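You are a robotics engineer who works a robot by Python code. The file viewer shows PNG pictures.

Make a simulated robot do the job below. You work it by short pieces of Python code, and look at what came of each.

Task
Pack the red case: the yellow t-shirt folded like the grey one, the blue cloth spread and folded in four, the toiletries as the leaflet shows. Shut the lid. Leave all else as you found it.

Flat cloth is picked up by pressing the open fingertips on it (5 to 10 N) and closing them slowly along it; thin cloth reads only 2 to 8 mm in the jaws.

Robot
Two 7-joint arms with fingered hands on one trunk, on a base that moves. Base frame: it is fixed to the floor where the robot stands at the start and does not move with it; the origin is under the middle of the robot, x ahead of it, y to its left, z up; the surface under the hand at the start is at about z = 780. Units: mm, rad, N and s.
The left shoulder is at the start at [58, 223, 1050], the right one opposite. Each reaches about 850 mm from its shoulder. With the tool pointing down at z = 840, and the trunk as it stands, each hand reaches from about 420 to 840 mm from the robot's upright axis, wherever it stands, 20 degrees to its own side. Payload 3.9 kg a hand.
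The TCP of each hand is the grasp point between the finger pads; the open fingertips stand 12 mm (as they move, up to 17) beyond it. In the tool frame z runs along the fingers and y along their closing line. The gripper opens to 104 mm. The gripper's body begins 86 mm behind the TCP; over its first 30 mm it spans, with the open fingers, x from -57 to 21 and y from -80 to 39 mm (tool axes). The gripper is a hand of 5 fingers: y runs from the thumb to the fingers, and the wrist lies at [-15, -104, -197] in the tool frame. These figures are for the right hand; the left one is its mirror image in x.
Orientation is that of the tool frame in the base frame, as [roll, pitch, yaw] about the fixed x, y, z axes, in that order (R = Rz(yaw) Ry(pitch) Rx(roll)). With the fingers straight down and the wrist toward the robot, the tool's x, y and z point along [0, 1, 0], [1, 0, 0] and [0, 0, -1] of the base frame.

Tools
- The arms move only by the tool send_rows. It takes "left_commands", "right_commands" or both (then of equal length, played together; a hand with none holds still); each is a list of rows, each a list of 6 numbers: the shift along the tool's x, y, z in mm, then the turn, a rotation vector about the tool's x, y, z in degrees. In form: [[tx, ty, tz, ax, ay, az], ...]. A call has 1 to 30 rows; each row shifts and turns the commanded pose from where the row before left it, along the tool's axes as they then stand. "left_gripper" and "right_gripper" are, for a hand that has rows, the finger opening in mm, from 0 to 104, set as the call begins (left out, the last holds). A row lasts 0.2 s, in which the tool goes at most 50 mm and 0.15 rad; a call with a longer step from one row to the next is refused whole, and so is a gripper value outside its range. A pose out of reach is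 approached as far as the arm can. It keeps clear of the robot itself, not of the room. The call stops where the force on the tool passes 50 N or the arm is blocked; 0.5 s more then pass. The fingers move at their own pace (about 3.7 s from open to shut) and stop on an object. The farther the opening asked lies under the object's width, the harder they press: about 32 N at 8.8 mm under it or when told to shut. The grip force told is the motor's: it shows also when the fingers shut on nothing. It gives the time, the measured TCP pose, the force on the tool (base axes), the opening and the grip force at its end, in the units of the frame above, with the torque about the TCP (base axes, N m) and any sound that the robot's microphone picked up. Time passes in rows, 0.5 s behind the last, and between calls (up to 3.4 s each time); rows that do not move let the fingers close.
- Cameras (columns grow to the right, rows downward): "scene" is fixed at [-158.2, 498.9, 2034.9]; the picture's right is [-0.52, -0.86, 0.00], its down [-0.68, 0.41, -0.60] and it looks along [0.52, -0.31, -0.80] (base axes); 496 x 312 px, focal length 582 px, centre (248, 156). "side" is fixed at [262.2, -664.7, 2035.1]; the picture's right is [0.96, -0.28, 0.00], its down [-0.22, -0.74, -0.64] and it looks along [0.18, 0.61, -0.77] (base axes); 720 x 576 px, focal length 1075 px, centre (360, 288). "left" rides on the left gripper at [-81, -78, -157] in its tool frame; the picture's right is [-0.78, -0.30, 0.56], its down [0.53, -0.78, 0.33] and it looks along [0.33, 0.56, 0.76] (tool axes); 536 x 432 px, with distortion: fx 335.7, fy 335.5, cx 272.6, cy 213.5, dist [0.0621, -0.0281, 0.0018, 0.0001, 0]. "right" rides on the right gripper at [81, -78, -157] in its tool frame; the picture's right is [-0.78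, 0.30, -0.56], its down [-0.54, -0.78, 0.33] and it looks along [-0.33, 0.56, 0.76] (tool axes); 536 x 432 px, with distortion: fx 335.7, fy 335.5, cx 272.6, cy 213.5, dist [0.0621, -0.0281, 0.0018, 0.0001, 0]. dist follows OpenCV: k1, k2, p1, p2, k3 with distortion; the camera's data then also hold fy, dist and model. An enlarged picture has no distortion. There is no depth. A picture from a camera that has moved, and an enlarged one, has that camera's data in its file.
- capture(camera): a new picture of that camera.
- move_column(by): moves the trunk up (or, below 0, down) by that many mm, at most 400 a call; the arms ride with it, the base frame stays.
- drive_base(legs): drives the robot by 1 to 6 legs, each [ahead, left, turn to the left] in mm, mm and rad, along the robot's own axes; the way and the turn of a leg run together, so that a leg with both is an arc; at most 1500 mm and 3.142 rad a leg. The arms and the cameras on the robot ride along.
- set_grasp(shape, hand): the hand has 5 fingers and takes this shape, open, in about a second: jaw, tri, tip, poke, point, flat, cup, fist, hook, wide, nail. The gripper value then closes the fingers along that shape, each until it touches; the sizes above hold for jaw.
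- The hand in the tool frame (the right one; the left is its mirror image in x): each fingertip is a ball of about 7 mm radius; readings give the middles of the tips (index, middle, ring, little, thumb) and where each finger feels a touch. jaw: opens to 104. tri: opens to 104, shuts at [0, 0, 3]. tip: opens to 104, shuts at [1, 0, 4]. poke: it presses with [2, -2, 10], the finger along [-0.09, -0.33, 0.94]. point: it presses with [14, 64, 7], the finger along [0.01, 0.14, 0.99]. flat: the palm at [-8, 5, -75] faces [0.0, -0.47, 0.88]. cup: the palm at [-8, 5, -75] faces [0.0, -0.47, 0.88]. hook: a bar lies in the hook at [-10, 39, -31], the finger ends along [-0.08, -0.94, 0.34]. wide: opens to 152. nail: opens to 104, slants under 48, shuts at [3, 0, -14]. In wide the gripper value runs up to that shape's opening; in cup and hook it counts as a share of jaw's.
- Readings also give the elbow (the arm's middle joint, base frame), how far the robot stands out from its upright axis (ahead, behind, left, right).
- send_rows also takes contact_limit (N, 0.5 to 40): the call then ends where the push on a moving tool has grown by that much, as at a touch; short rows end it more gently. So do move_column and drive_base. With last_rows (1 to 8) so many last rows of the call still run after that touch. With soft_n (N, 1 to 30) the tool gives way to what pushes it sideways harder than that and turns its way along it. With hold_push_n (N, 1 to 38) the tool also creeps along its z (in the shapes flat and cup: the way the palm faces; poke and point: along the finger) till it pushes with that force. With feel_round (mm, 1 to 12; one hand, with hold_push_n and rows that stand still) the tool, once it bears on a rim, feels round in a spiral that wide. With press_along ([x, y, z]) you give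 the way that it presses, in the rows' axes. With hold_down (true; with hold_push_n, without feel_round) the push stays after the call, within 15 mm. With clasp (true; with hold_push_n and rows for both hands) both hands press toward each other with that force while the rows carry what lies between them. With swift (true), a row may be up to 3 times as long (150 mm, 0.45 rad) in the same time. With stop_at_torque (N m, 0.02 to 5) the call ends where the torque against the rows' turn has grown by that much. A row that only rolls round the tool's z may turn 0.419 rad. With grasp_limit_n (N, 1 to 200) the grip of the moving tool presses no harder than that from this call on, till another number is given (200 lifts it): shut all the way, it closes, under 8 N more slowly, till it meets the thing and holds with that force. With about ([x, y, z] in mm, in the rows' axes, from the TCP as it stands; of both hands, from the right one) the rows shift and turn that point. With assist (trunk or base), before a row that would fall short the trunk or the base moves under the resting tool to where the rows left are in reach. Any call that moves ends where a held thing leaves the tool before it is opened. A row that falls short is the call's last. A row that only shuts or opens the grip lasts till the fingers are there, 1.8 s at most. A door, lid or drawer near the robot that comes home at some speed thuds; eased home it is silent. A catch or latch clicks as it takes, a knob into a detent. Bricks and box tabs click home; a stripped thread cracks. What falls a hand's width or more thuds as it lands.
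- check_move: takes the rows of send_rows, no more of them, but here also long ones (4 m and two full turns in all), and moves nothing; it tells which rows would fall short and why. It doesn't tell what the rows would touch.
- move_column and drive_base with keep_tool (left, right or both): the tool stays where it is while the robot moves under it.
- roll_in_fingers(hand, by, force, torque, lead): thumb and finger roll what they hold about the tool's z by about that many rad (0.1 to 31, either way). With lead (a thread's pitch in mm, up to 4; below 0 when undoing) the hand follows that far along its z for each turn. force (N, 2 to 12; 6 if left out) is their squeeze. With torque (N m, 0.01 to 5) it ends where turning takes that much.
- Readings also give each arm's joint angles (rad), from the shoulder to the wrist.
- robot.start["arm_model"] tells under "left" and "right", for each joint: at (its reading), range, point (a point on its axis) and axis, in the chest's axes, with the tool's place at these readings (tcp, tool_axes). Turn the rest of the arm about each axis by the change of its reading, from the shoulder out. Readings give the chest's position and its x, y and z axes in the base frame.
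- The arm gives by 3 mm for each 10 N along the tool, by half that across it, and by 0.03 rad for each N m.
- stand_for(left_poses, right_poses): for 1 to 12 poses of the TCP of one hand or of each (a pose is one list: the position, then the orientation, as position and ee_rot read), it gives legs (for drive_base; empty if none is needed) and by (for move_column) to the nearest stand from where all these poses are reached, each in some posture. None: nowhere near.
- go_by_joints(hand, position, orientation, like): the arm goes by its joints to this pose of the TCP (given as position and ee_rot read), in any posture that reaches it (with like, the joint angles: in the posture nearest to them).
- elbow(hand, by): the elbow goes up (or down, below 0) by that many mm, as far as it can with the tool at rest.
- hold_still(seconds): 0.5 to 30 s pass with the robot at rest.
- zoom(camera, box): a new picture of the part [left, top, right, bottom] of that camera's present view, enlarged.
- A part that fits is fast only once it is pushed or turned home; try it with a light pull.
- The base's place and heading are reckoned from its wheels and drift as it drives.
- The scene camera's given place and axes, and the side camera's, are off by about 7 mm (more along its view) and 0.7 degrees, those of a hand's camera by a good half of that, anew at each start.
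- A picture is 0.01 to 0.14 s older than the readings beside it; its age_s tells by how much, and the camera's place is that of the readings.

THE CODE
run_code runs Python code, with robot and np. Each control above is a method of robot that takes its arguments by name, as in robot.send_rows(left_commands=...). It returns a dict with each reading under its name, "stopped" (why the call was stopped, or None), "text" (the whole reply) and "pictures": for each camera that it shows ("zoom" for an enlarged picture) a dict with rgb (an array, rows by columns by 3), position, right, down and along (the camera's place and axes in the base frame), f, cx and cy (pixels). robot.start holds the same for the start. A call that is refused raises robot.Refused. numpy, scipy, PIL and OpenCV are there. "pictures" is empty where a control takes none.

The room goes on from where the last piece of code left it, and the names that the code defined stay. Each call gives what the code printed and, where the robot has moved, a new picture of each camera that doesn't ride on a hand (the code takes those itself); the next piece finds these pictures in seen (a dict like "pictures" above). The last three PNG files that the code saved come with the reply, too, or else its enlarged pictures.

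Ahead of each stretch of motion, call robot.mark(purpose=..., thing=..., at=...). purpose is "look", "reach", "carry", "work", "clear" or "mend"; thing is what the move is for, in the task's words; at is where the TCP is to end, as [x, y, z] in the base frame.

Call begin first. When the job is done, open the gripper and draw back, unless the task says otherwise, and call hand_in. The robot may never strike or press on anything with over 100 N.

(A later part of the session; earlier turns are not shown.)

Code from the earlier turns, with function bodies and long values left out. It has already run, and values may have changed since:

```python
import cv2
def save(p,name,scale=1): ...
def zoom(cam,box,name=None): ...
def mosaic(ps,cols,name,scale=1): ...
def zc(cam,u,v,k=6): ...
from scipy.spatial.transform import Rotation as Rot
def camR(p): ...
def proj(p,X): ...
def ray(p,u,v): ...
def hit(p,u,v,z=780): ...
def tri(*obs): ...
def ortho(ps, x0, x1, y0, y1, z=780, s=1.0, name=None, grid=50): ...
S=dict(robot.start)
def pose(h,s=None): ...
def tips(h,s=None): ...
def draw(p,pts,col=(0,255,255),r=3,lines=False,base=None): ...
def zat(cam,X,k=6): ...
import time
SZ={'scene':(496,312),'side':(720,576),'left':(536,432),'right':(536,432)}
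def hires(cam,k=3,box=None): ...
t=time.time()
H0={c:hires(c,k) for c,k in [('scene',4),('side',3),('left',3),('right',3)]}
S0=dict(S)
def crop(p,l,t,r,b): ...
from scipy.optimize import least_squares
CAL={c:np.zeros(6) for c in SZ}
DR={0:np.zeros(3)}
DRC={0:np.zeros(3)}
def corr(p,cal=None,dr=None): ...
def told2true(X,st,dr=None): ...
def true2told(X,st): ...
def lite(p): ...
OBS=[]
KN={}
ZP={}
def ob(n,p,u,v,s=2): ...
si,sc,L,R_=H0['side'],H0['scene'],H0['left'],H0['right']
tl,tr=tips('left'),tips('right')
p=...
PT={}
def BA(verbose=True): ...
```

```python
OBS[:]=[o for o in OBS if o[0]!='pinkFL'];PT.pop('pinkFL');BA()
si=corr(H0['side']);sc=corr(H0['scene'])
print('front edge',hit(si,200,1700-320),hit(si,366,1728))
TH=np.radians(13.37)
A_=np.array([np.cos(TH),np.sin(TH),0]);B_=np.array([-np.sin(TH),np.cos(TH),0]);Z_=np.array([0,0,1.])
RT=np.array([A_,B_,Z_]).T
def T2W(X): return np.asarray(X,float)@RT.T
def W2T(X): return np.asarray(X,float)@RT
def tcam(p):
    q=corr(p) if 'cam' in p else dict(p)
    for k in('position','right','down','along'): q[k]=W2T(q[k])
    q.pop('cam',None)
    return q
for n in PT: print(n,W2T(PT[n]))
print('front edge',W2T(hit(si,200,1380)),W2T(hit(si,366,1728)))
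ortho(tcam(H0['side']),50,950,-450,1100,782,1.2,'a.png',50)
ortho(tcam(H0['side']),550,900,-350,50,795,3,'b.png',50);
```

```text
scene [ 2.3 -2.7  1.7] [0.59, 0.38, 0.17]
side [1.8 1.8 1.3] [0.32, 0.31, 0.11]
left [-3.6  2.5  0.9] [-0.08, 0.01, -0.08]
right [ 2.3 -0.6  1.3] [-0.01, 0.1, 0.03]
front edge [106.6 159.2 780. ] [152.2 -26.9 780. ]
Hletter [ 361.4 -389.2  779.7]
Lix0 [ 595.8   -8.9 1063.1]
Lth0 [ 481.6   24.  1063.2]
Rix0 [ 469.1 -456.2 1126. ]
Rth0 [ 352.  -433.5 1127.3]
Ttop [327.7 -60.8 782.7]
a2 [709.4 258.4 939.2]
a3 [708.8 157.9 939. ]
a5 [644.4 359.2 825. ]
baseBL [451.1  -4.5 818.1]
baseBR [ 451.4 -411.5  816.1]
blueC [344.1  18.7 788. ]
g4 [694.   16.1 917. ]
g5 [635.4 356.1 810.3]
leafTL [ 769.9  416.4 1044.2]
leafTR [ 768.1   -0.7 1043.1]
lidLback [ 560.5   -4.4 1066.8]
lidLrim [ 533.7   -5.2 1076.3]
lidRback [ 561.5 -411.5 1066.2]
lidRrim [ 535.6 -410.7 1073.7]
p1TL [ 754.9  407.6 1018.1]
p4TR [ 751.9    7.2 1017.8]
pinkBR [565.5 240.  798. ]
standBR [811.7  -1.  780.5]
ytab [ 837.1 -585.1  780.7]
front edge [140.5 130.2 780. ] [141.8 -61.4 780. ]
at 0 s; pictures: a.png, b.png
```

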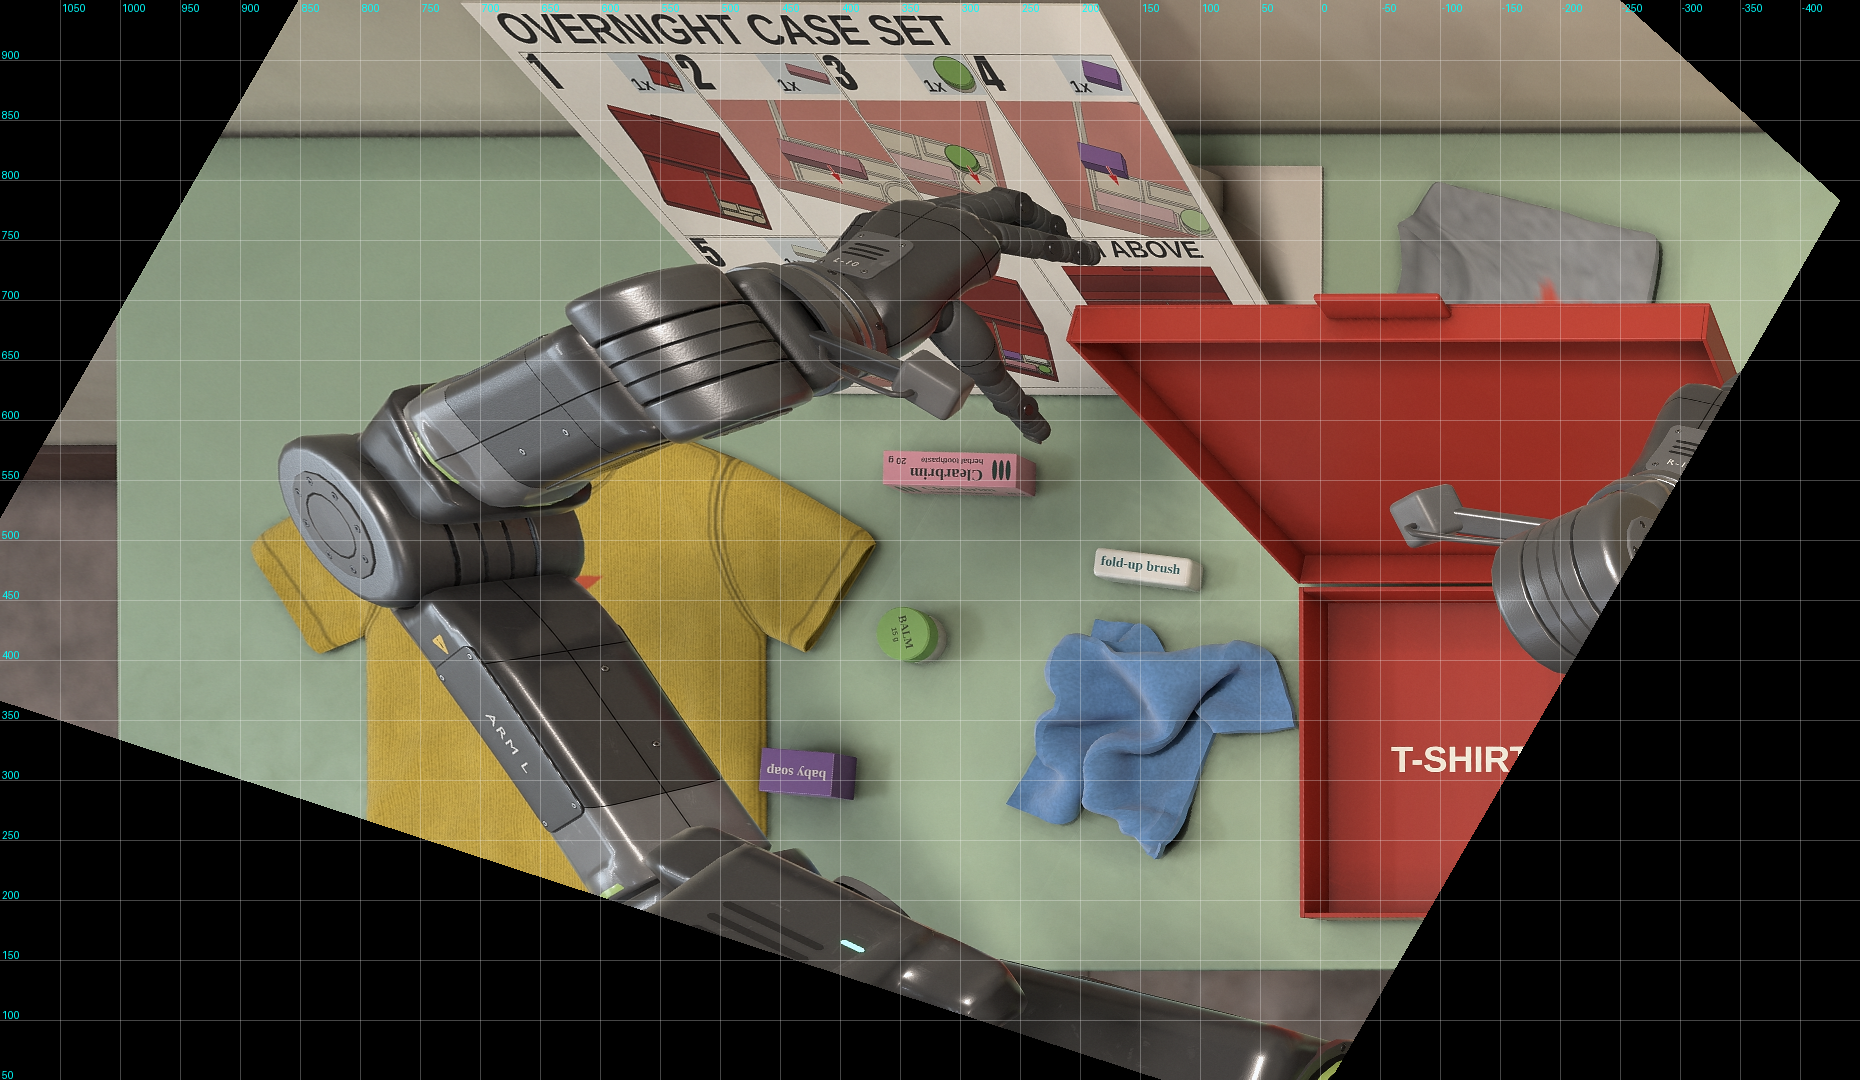

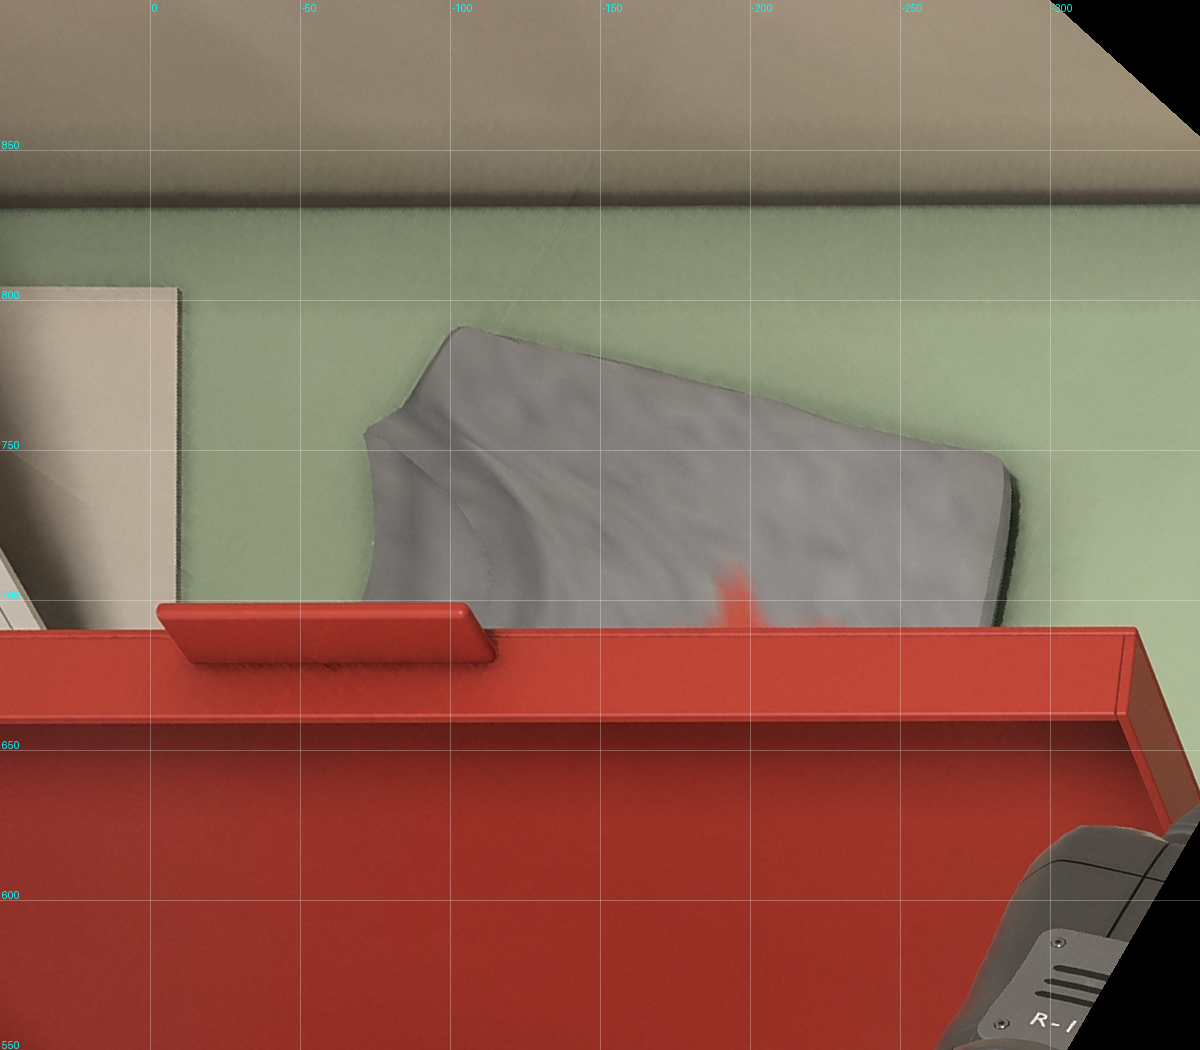

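```python
AM=robot.start['arm_model']
def fk(h,q,full=False):
    m=AM[h];R=np.eye(3);t=np.zeros(3);pts=[];axs=[]
    for i in range(7):
        ax=np.array(m['axis'][i]);ax=ax/np.linalg.norm(ax);pt=np.array(m['point'][i])
        pts.append(R@pt+t);axs.append(R@ax)
        Q=cv2.Rodrigues(ax*(q[i]-m['at'][i]))[0]
        t=R@(pt-Q@pt)+t;R=R@Q
    p=R@np.array(m['tcp'])+t;Rt=R@np.array(m['tool_axes']).T
    return (p,Rt,np.array(pts),np.array(axs)) if full else (p,Rt)
def ik(h,p,R,q0=None,it=80):
    m=AM[h];lo,hi=np.array(m['range']).T;lo=lo+.03;hi=hi-.03
    q=np.array(m['at'] if q0 is None else q0,float)
    for k in range(it):
        pp,RR,pts,axs=fk(h,q,True)
        e=np.r_[(p-pp)/300,Rot.from_matrix(R@RR.T).as_rotvec()]
        if np.linalg.norm(e)<1e-3: break
        J=np.r_[np.cross(axs,pp-pts).T/300,axs.T]
        if np.linalg.norm(e)>.3: e=e*.3/np.linalg.norm(e)
        act=np.ones(7)
        for _ in range(2):
            Ja=J*act;dq=Ja.T@np.linalg.solve(Ja@Ja.T+1e-3*np.eye(6),e)
            act=np.where(((q+dq>hi)&(q>=hi-1e-6))|((q+dq<lo)&(q<=lo+1e-6)),0,act)
        q=np.clip(q+dq,lo,hi)
    pp,RR=fk(h,q)
    return q,np.linalg.norm(p-pp),np.degrees(np.linalg.norm(Rot.from_matrix(R@RR.T).as_rotvec()))
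RD=np.array([[0,1,0],[1,0,0],[0,0,-1.]]).T
def ori(yaw=0,pitch=0,roll=0):
    # degrees, in the frame of the table/robot. yaw: about z; pitch>0: fingers point forward (along hand's y); roll>0: fingers point to hand's left
    return Rot.from_euler('z',yaw,degrees=True).as_matrix()@Rot.from_euler('y',-pitch,degrees=True).as_matrix()@Rot.from_euler('x',roll,degrees=True).as_matrix()@RD
CH0=np.array(S0['chest position']);CA0=np.array(S0['chest axes']).T
def reach(h,p,R,dz=0,q0=None):
    return ik(h,CA0.T@(np.array(p)-CH0-[0,0,dz]),CA0.T@R,q0)
for dz in (-80,0,100):
  for z,pitch in ((792,0),(792,30),(1230,0),(1230,45),(1230,70)):
    print(dz,z,pitch,[x for x in range(250,950,25) if reach('left',[x,150,z],ori(0,pitch),dz)[1]<2])
```

```text
-80 792 0 [400, 425, 450, 475, 500, 525, 550, 575, 600, 625, 650, 675, 700, 725, 750, 775]
-80 792 30 [475, 500, 525, 550, 575, 600, 625, 650, 675, 700, 725, 750, 775, 800, 825, 850, 875]
-80 1230 0 [325, 350, 375, 400, 425, 450, 475, 500, 525, 550, 575]
-80 1230 45 [250, 275, 300, 325, 350, 375, 400, 425, 450, 475, 500, 525, 550, 575, 600, 625, 650, 675, 700, 725, 750, 775, 800]
-80 1230 70 [325, 350, 375, 400, 425, 450, 475, 500, 525, 550, 575, 600, 625, 650, 675, 700, 725, 750, 775, 800, 825, 850]
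0 792 0 [400, 425, 450, 475, 500, 525, 550, 575, 600, 625, 650, 675, 700, 725, 750, 775]
0 792 30 [450, 475, 500, 525, 550, 575, 600, 625, 650, 675, 700, 725, 750, 775, 800, 825, 850]
0 1230 0 [250, 275, 300, 325, 350, 375, 400, 425, 450, 475, 500, 525, 550, 575, 600, 625, 650]
0 1230 45 [250, 275, 300, 325, 350, 375, 400, 425, 450, 475, 500, 525, 550, 575, 600, 625, 650, 675, 700, 725, 750, 775, 800, 825, 850]
0 1230 70 [475, 500, 525, 550, 575, 600, 625, 650, 675, 700, 725, 750, 775, 800, 825, 850, 875]
100 792 0 [350, 375, 400, 425, 450, 475, 500, 525, 550, 575, 600, 625, 650, 675, 700, 725, 750]
100 792 30 [250, 275, 300, 325, 350, 375, 400, 425, 450, 475, 500, 525, 550, 575, 600, 625, 650, 675, 700, 725, 750, 775, 800, 825]
100 1230 0 [250, 275, 300, 325, 350, 375, 400, 425, 450, 475, 500, 525, 550, 575, 600, 625, 650, 675, 700, 725]
100 1230 45 [475, 500, 525, 550, 575, 600, 625, 650, 675, 700, 725, 750, 775, 800, 825, 850, 875]
100 1230 70 [525, 550, 575, 600, 625, 650, 675, 700, 725, 750, 775, 800, 825, 850, 875, 900]
at 0 s; pictures: none, as the robot has not moved
```

```python
STAND=0
def upd(r,show=True):
    for k,v in r.items():
        if k not in('pictures',): S[k]=v
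    if show: st()
    return r
def st():
    print('t',S['t'],'stopped',S.get('stopped'))
    for h in('left','right'):
        p,R=tpose(h)
        print(' ',h,'T',p,'z-axis',R[:,2].round(2).tolist(),'y-axis',R[:,1].round(2).tolist(),'F',np.array(S[h+'_ft_force']),'gap',S[h+'_finger_gap'],'grip',S[h+'_gripper_force'])
def tpose(h):
    p,R=pose(h);Q=Rot.from_euler('z',DR[STAND][2]).as_matrix()
    return W2T(told2true(p,STAND)),RT.T@Q@R
def T2told(X): return true2told(T2W(X),STAND)
def mark(purpose,thing,at): robot.mark(purpose=purpose,thing=thing,at=[float(round(v,1)) for v in T2told(at)])
def rows_from(p,R,poses):
    rows=[]
    for q,Q in poses:
        rows.append([float(v) for v in np.r_[R.T@(q-p),np.degrees(Rot.from_matrix(R.T@Q).as_rotvec())]]);p,R=q,Q
    return rows
from scipy.interpolate import CubicSpline,PchipInterpolator
from scipy.spatial.transform import Slerp
def plan(wps,step=40,rstep=0.12,n=None,ease=True):
    # wps: dict hand -> list of (p,R), equal length, without the start pose. returns dict hand -> list of poses
    full={h:[tpose(h)]+[(np.array(p,float),R) for p,R in w] for h,w in wps.items()}
    m=len(next(iter(full.values())))
    seg=np.array([max(max(np.linalg.norm(f[i+1][0]-f[i][0])/step,Rot.from_matrix(f[i][1].T@f[i+1][1]).magnitude()/rstep) for f in full.values()) for i in range(m-1)])+1e-3
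    s=np.r_[0,np.cumsum(seg)]
    N=n or max(1,int(np.ceil(s[-1]))+(2 if ease and s[-1]>1.5 else 0))
    while True:
        w=np.ones(N)
        if ease and N>=5: w[0]=w[-1]=.35;w[1]=w[-2]=.75
        elif ease and N>=3: w[0]=w[-1]=.6
        ss=np.clip(np.cumsum(w)/w.sum()*s[-1],0,s[-1])
        out={}
        for h,f in full.items():
            Pp=PchipInterpolator(s,np.array([x[0] for x in f]))(ss)
            Rr=Slerp(s,Rot.from_matrix([x[1] for x in f]))(ss).as_matrix()
            out[h]=list(zip(Pp,Rr))
        ok=all(np.linalg.norm(r[:3])<49 and np.linalg.norm(r[3:])<8.4 for h in out for r in rows_from(*tpose(h),out[h]))
        if ok: return out
        N+=1
def check(wps):
    kw={h+'_commands':rows_from(*tpose(h),[(np.array(p,float),R) for p,R in w]) for h,w in wps.items()}
    r=robot.check_move(**kw);print(r['text']);return r
def go(left=None,right=None,lg=None,rg=None,step=40,rstep=0.12,n=None,ease=True,show=True,tail=0,**kw):
    wps={h:w for h,w in(('left',left),('right',right)) if w is not None}
    pl=plan(wps,step,rstep,n,ease)
    rows={h:rows_from(*tpose(h),pl[h])+[[0.]*6]*tail for h in pl}
    N=len(next(iter(rows.values())));nc=int(np.ceil(N/30));per=int(np.ceil(N/nc))
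    for i in range(0,N,per):
        a={h+'_commands':rows[h][i:i+per] for h in rows}
        if i==0:
            if lg is not None: a['left_gripper']=lg
            if rg is not None: a['right_gripper']=rg
        r=upd(robot.send_rows(**a,**kw),False)
        if r['stopped']: break
    if show:
        st();print('  rows',N,'err',{h:(tpose(h)[0]-pl[h][-1][0]).round(1).tolist() for h in pl})
    return r
def base_T():
    x,y,th=S['robot x, y, heading']
    return W2T(told2true([x,y,0],STAND))[:2],th+DR[STAND][2]-TH
def leg_to(a,b,hd=0):
    (a0,b0),h0=base_T();d=np.array([a-a0,b-b0]);c,s=np.cos(h0),np.sin(h0)
    d=np.array([c*d[0]+s*d[1],-s*d[0]+c*d[1]]);w=np.radians(hd)-h0
    V=np.eye(2) if abs(w)<1e-6 else np.array([[np.sin(w),-(1-np.cos(w))],[1-np.cos(w),np.sin(w)]])/w
    v=np.linalg.solve(V,d);return [float(v[0]),float(v[1]),float(w)]
def newstand():
    global STAND
    old=STAND;x,y,th=S['robot x, y, heading'];c=np.array([x,y,0.])
    d=told2true(c,old)-c;STAND=max(DR)+1;DRC[STAND]=c;DR[STAND]=np.array([d[0],d[1],DR[old][2]])
p,R=tpose('left')
mark('reach','yellow t-shirt',p+[0,15,70])
go(left=[(p+[0,15,70],R)],step=25)
leg=leg_to(-180,660);print(leg)
mark('reach','yellow t-shirt',[343,811,1135])
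r=upd(robot.drive_base(legs=[leg]));print(r['text']);newstand();print(base_T())
```

```text
t 2.1 stopped None
  left T [ 540.    27.7 1136.8] z-axis [-0.0, 0.0, -1.0] y-axis [0.97, -0.23, -0.0] F [ 0.1 -0.2  0.2] gap 103.7 grip 0.1
  right T [ 410.6 -449.  1129.5] z-axis [-0.0, 0.0, -1.0] y-axis [0.97, -0.23, -0.0] F [0.2 0.  0.2] gap 103.7 grip 0.1
  rows 5 err {'left': [-0.6, 1.1, 1.1]}
[-256.4742262344218, 634.2761620273358, 0.23035052099164186]
t 6.4 stopped None
  left T [ 347.7  799.9 1136.8] z-axis [-0.0, 0.0, -1.0] y-axis [1.0, -0.03, -0.0] F [-0.1 -0.2  0.1] gap 103.7 grip 0.1
  right T [ 319.   307.3 1129.5] z-axis [-0.0, 0.0, -1.0] y-axis [1.0, -0.03, -0.0] F [-0.2 -0.2  0.1] gap 103.7 grip 0.1
t: 6.4
left_position: [153.3, 858.6, 1136.8]
left_ee_rot: [-3.14, -0.002, 1.777]
left_ft_force: [-0.1, -0.2, 0.1]
left_ft_torque: [0.03, -0.01, 0.02]
left_finger_gap: 103.7
left_gripper_force: 0.1
left_shape: jaw
left_fingertips: [[-5.9, 58.1, 2.7], [11.2, 58.8, 3.4], [27.8, 59.7, 0.4], [42.7, 56.7, -19.5], [-0.2, -59.2, 1.9]]
left_joint angles: [2.173, 0.627, -1.223, 1.644, 1.412, -1.803, 0.97]
left_elbow: [-106.0, 1057.0, 1172.0]
right_position: [239.3, 372.7, 1129.5]
right_ee_rot: [-3.14, -0.002, 1.779]
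right_ft_force: [-0.2, -0.2, 0.1]
right_ft_torque: [0.03, -0.03, 0.01]
right_finger_gap: 103.7
right_gripper_force: 0.1
right_shape: jaw
right_fingertips: [[5.2, 57.3, 3.8], [-11.0, 58.5, 4.1], [-27.9, 59.0, 0.6], [-43.0, 56.4, -18.1], [0.5, -58.7, 1.3]]
right_joint angles: [2.313, 1.072, -1.414, 1.644, -1.597, 1.665, -2.573]
right_elbow: [-22.0, 154.0, 1147.0]
trunk travel left (down, up): [-174.0, 217.0]
robot x, y, heading: [-320.0, 604.8, 0.206]
stands out: [600.0, 420.0, 480.0, 570.0]
chest position: [-303.2, 607.2, 1055.9]
chest axes: [[0.9646, 0.202, -0.1694], [-0.2049, 0.9788, 0.0004], [0.1659, 0.0343, 0.9856]]
(array([-171.5,  662.4]), np.float64(-0.02735052099164187))
at 6 s; pictures: scene, side
```

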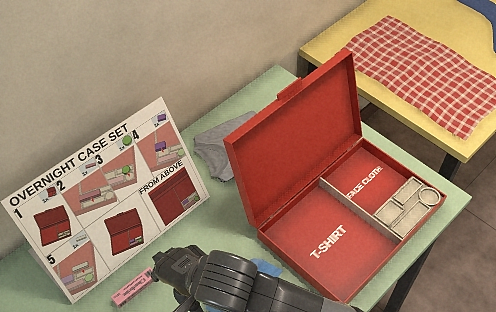

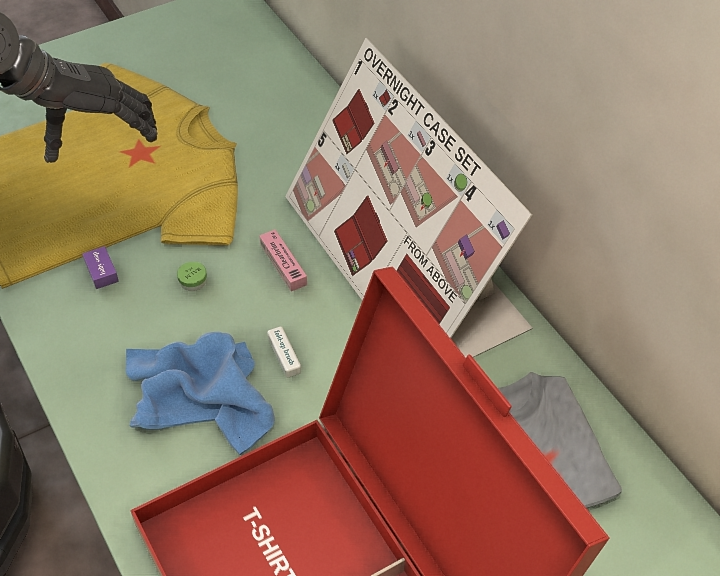

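```python
def cap(cam):
    p=robot.capture(camera=cam)['pictures'][cam];p['cam']=cam;p['stand']=STAND;return p
def hi(cam,k=3,box=None):
    p=hires(cam,k,box);p['stand']=STAND;return p
def zT(cam,X,k=6):
    p=cap(cam);u,v=proj(tcam(p),X);z=zc(cam,float(u),float(v),k);z['cam']=cam;z['stand']=STAND;return z
H1={'scene':hi('scene',6,[180,40,480,312]),'side':hi('side',4,[0,30,330,470])}
g=zc('scene',220,148,6);save(g,'a.png',2.5)
save(zc('side',190,135,6),'b.png',1.7)
mosaic([cap('left'),cap('right')],2,'c.png',1.5)
```

```text
at 6 s; pictures: a.png, b.png, c.png
```

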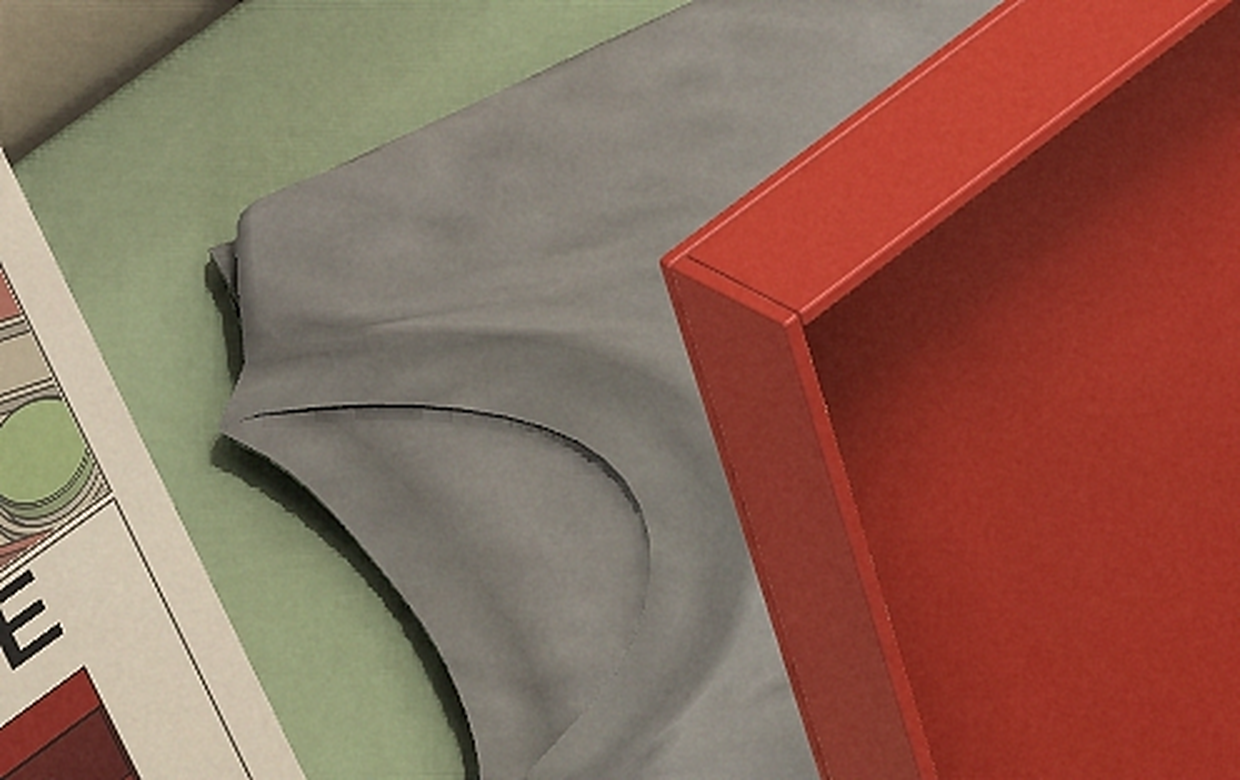

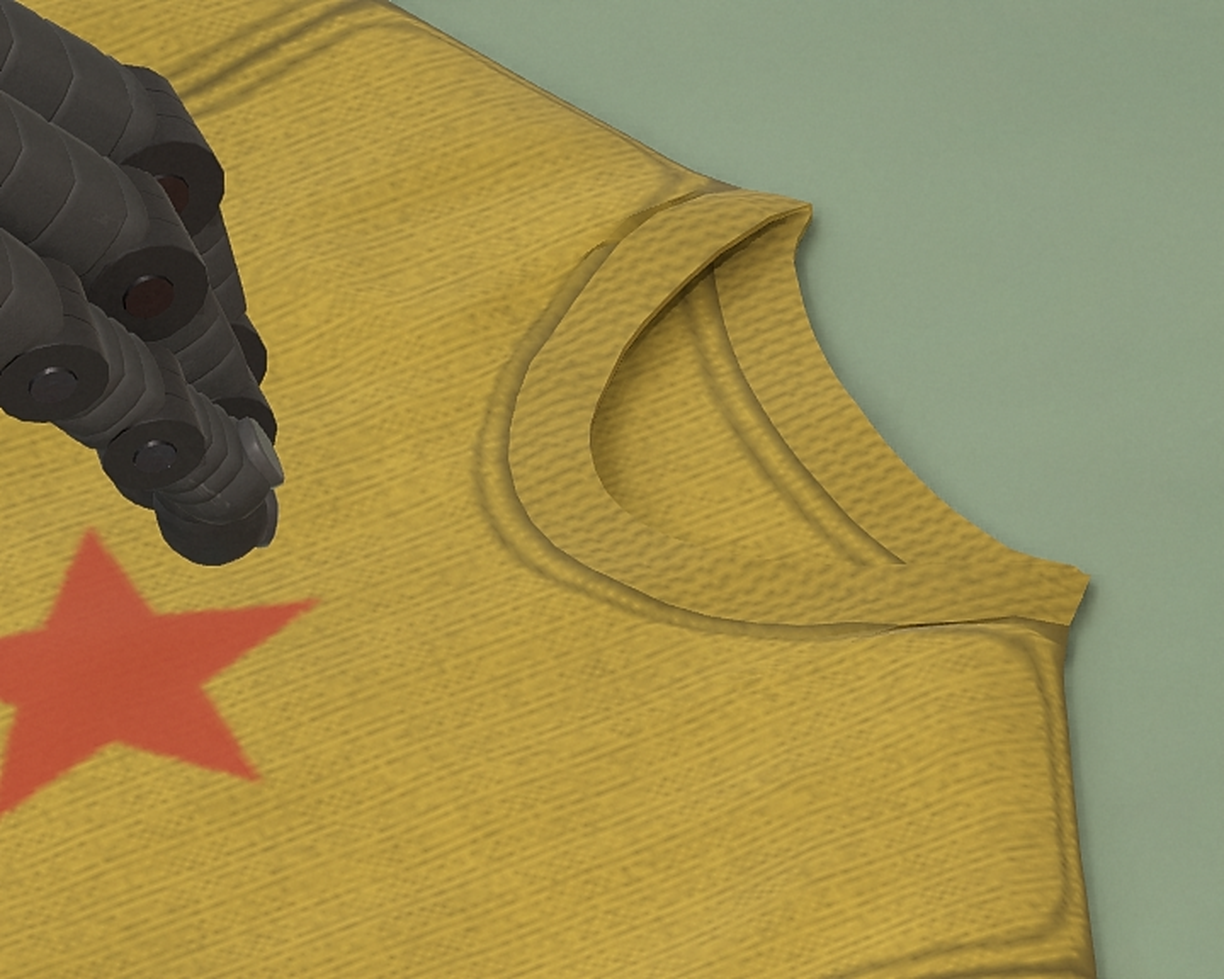

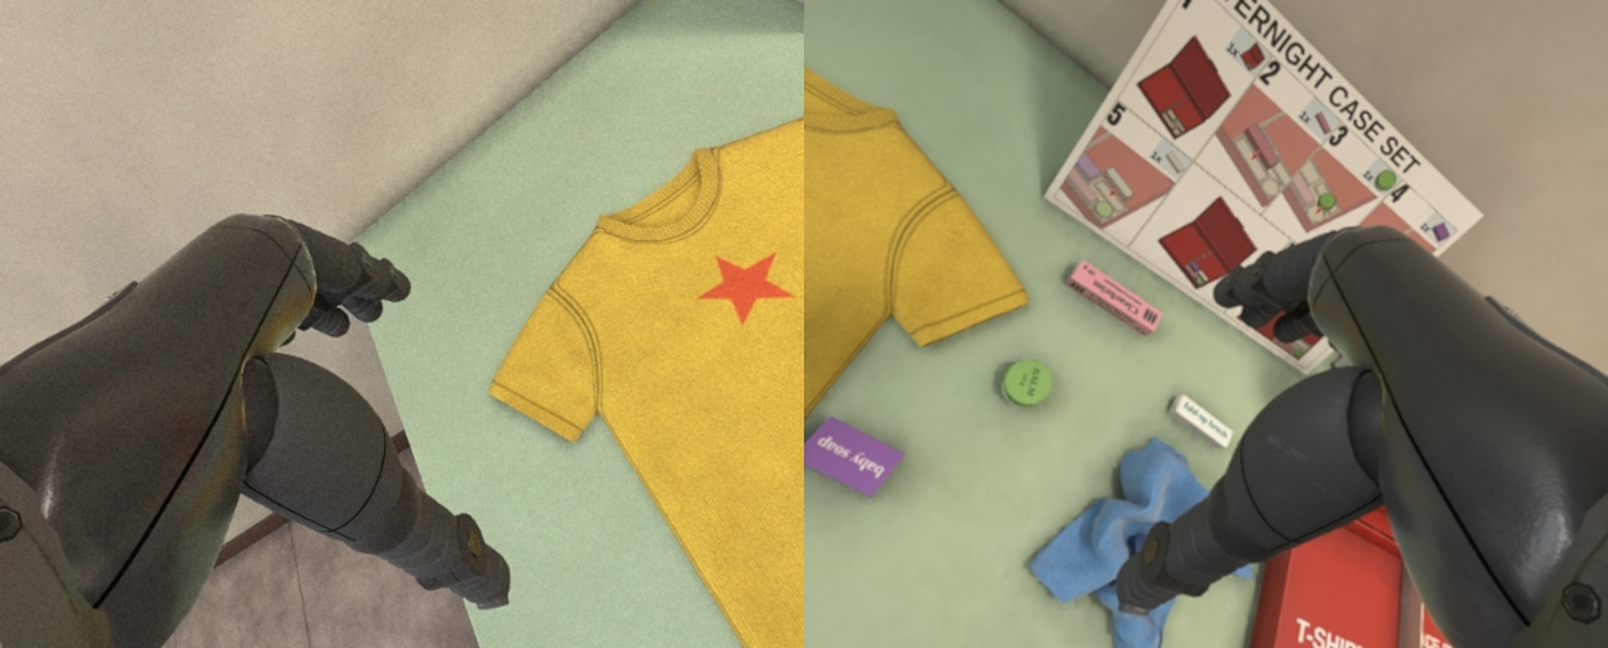

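```python
H1['left']=hi('left',3);H1['right']=hi('right',3)
a=ortho(tcam(H1['scene']),560,860,-330,0,797,3,None,50)
b=ortho(tcam(H0['side']),560,860,-330,0,797,3,None,50)
mosaic([a,b],2,'a.png')
save(H1['right'],'b.png');save(H1['side'],'c.png')
```

```text
at 6 s; pictures: a.png, b.png, c.png
```

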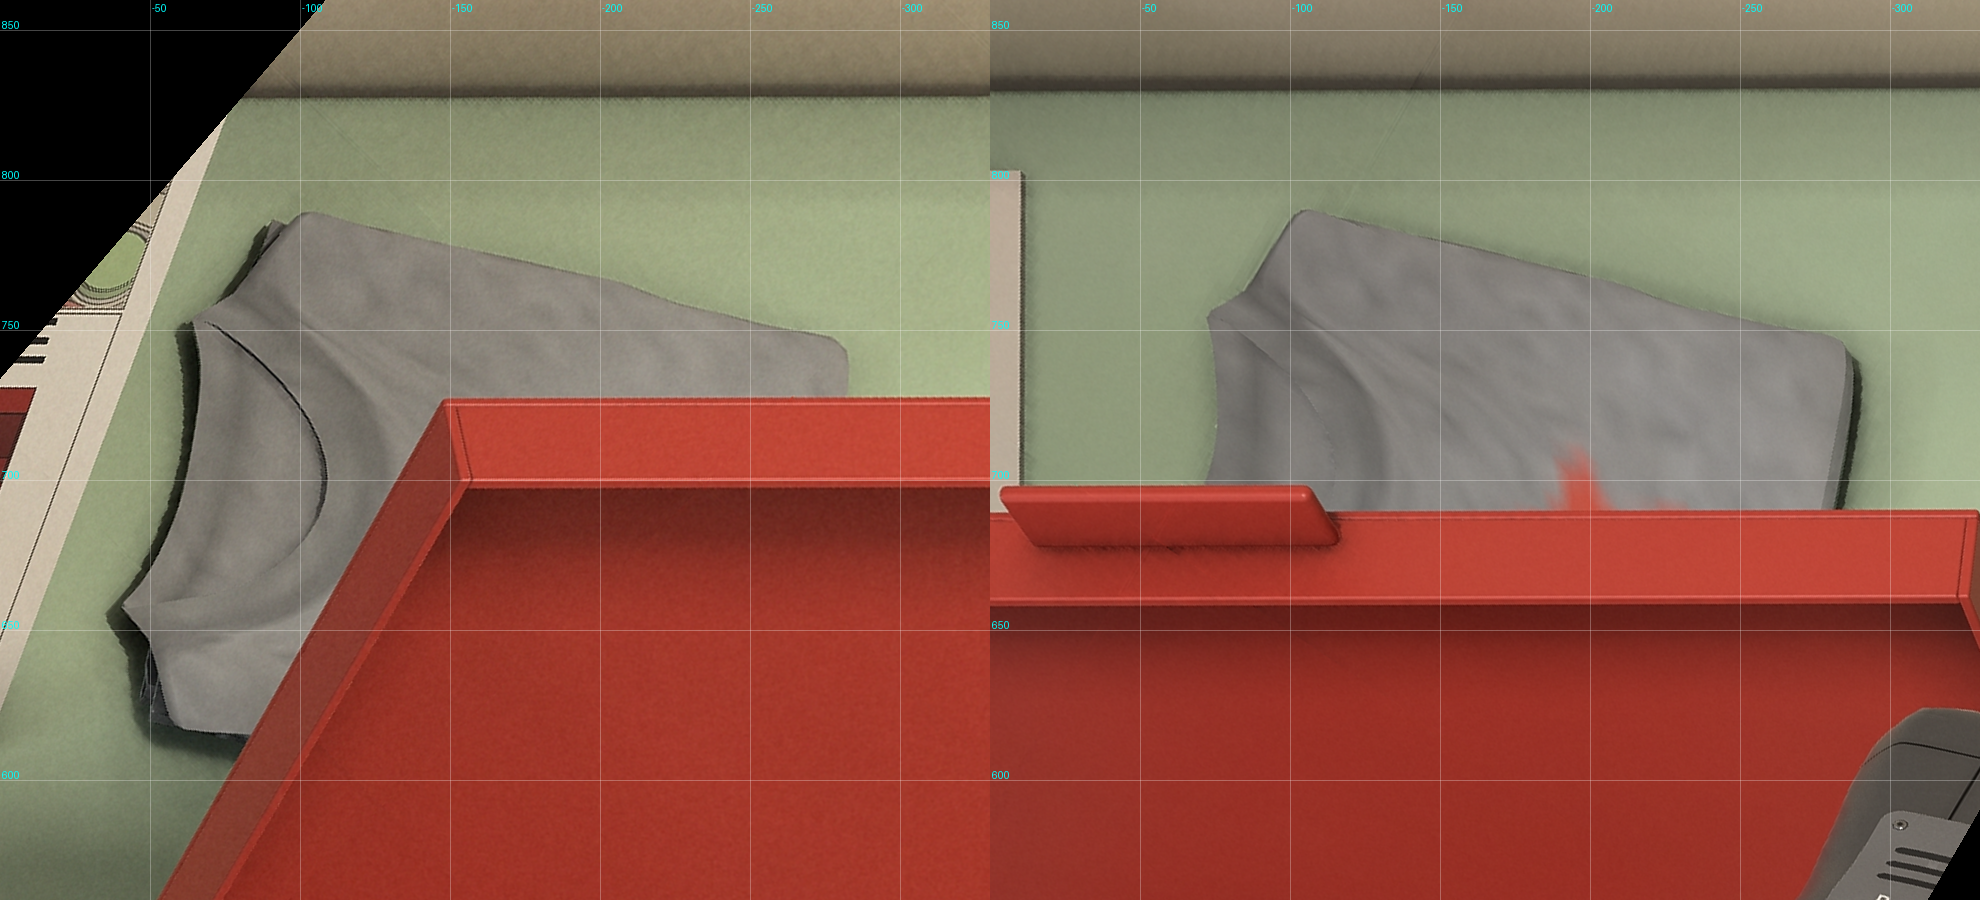

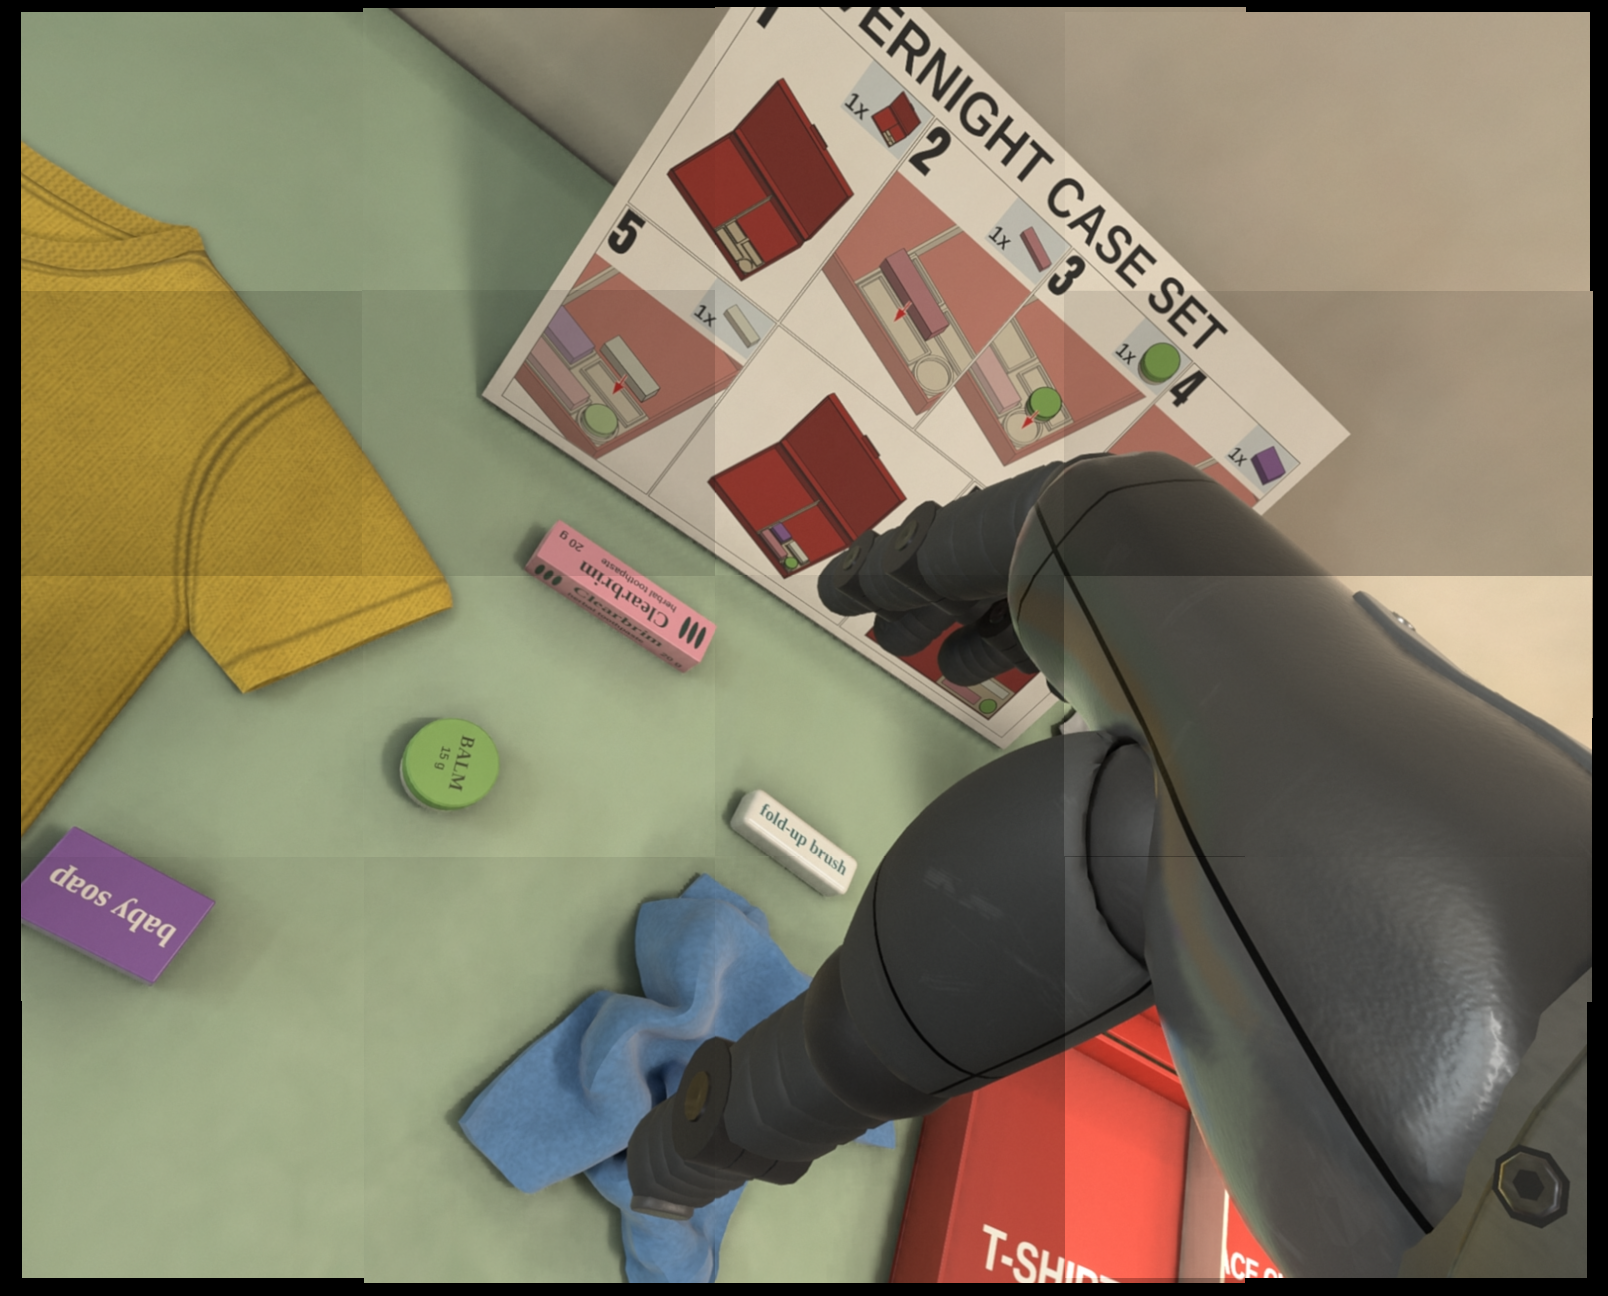

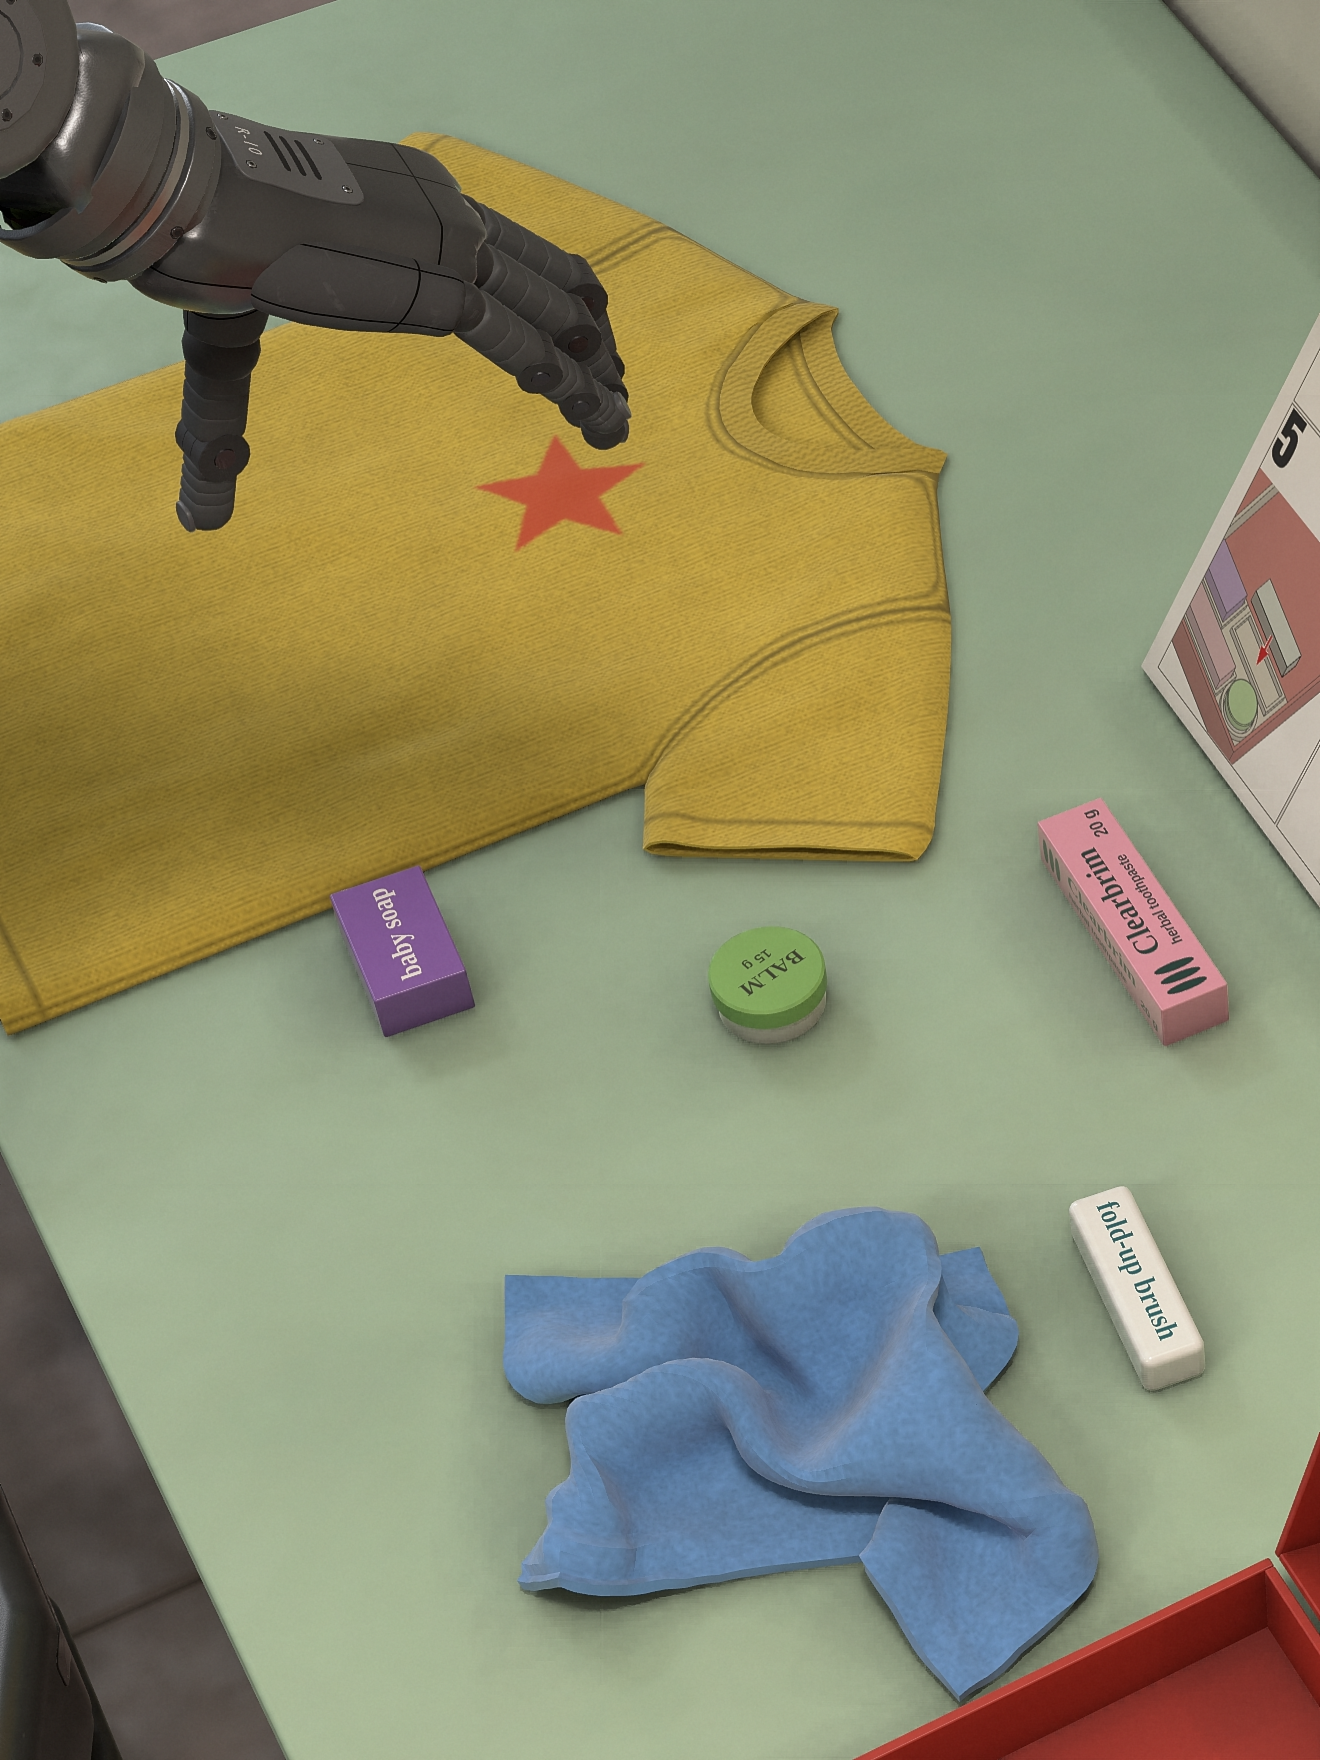

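```python
save(H1['left'],'a.png');save(H1['scene'],'b.png')
```

```text
at 6 s; pictures: a.png, b.png
```

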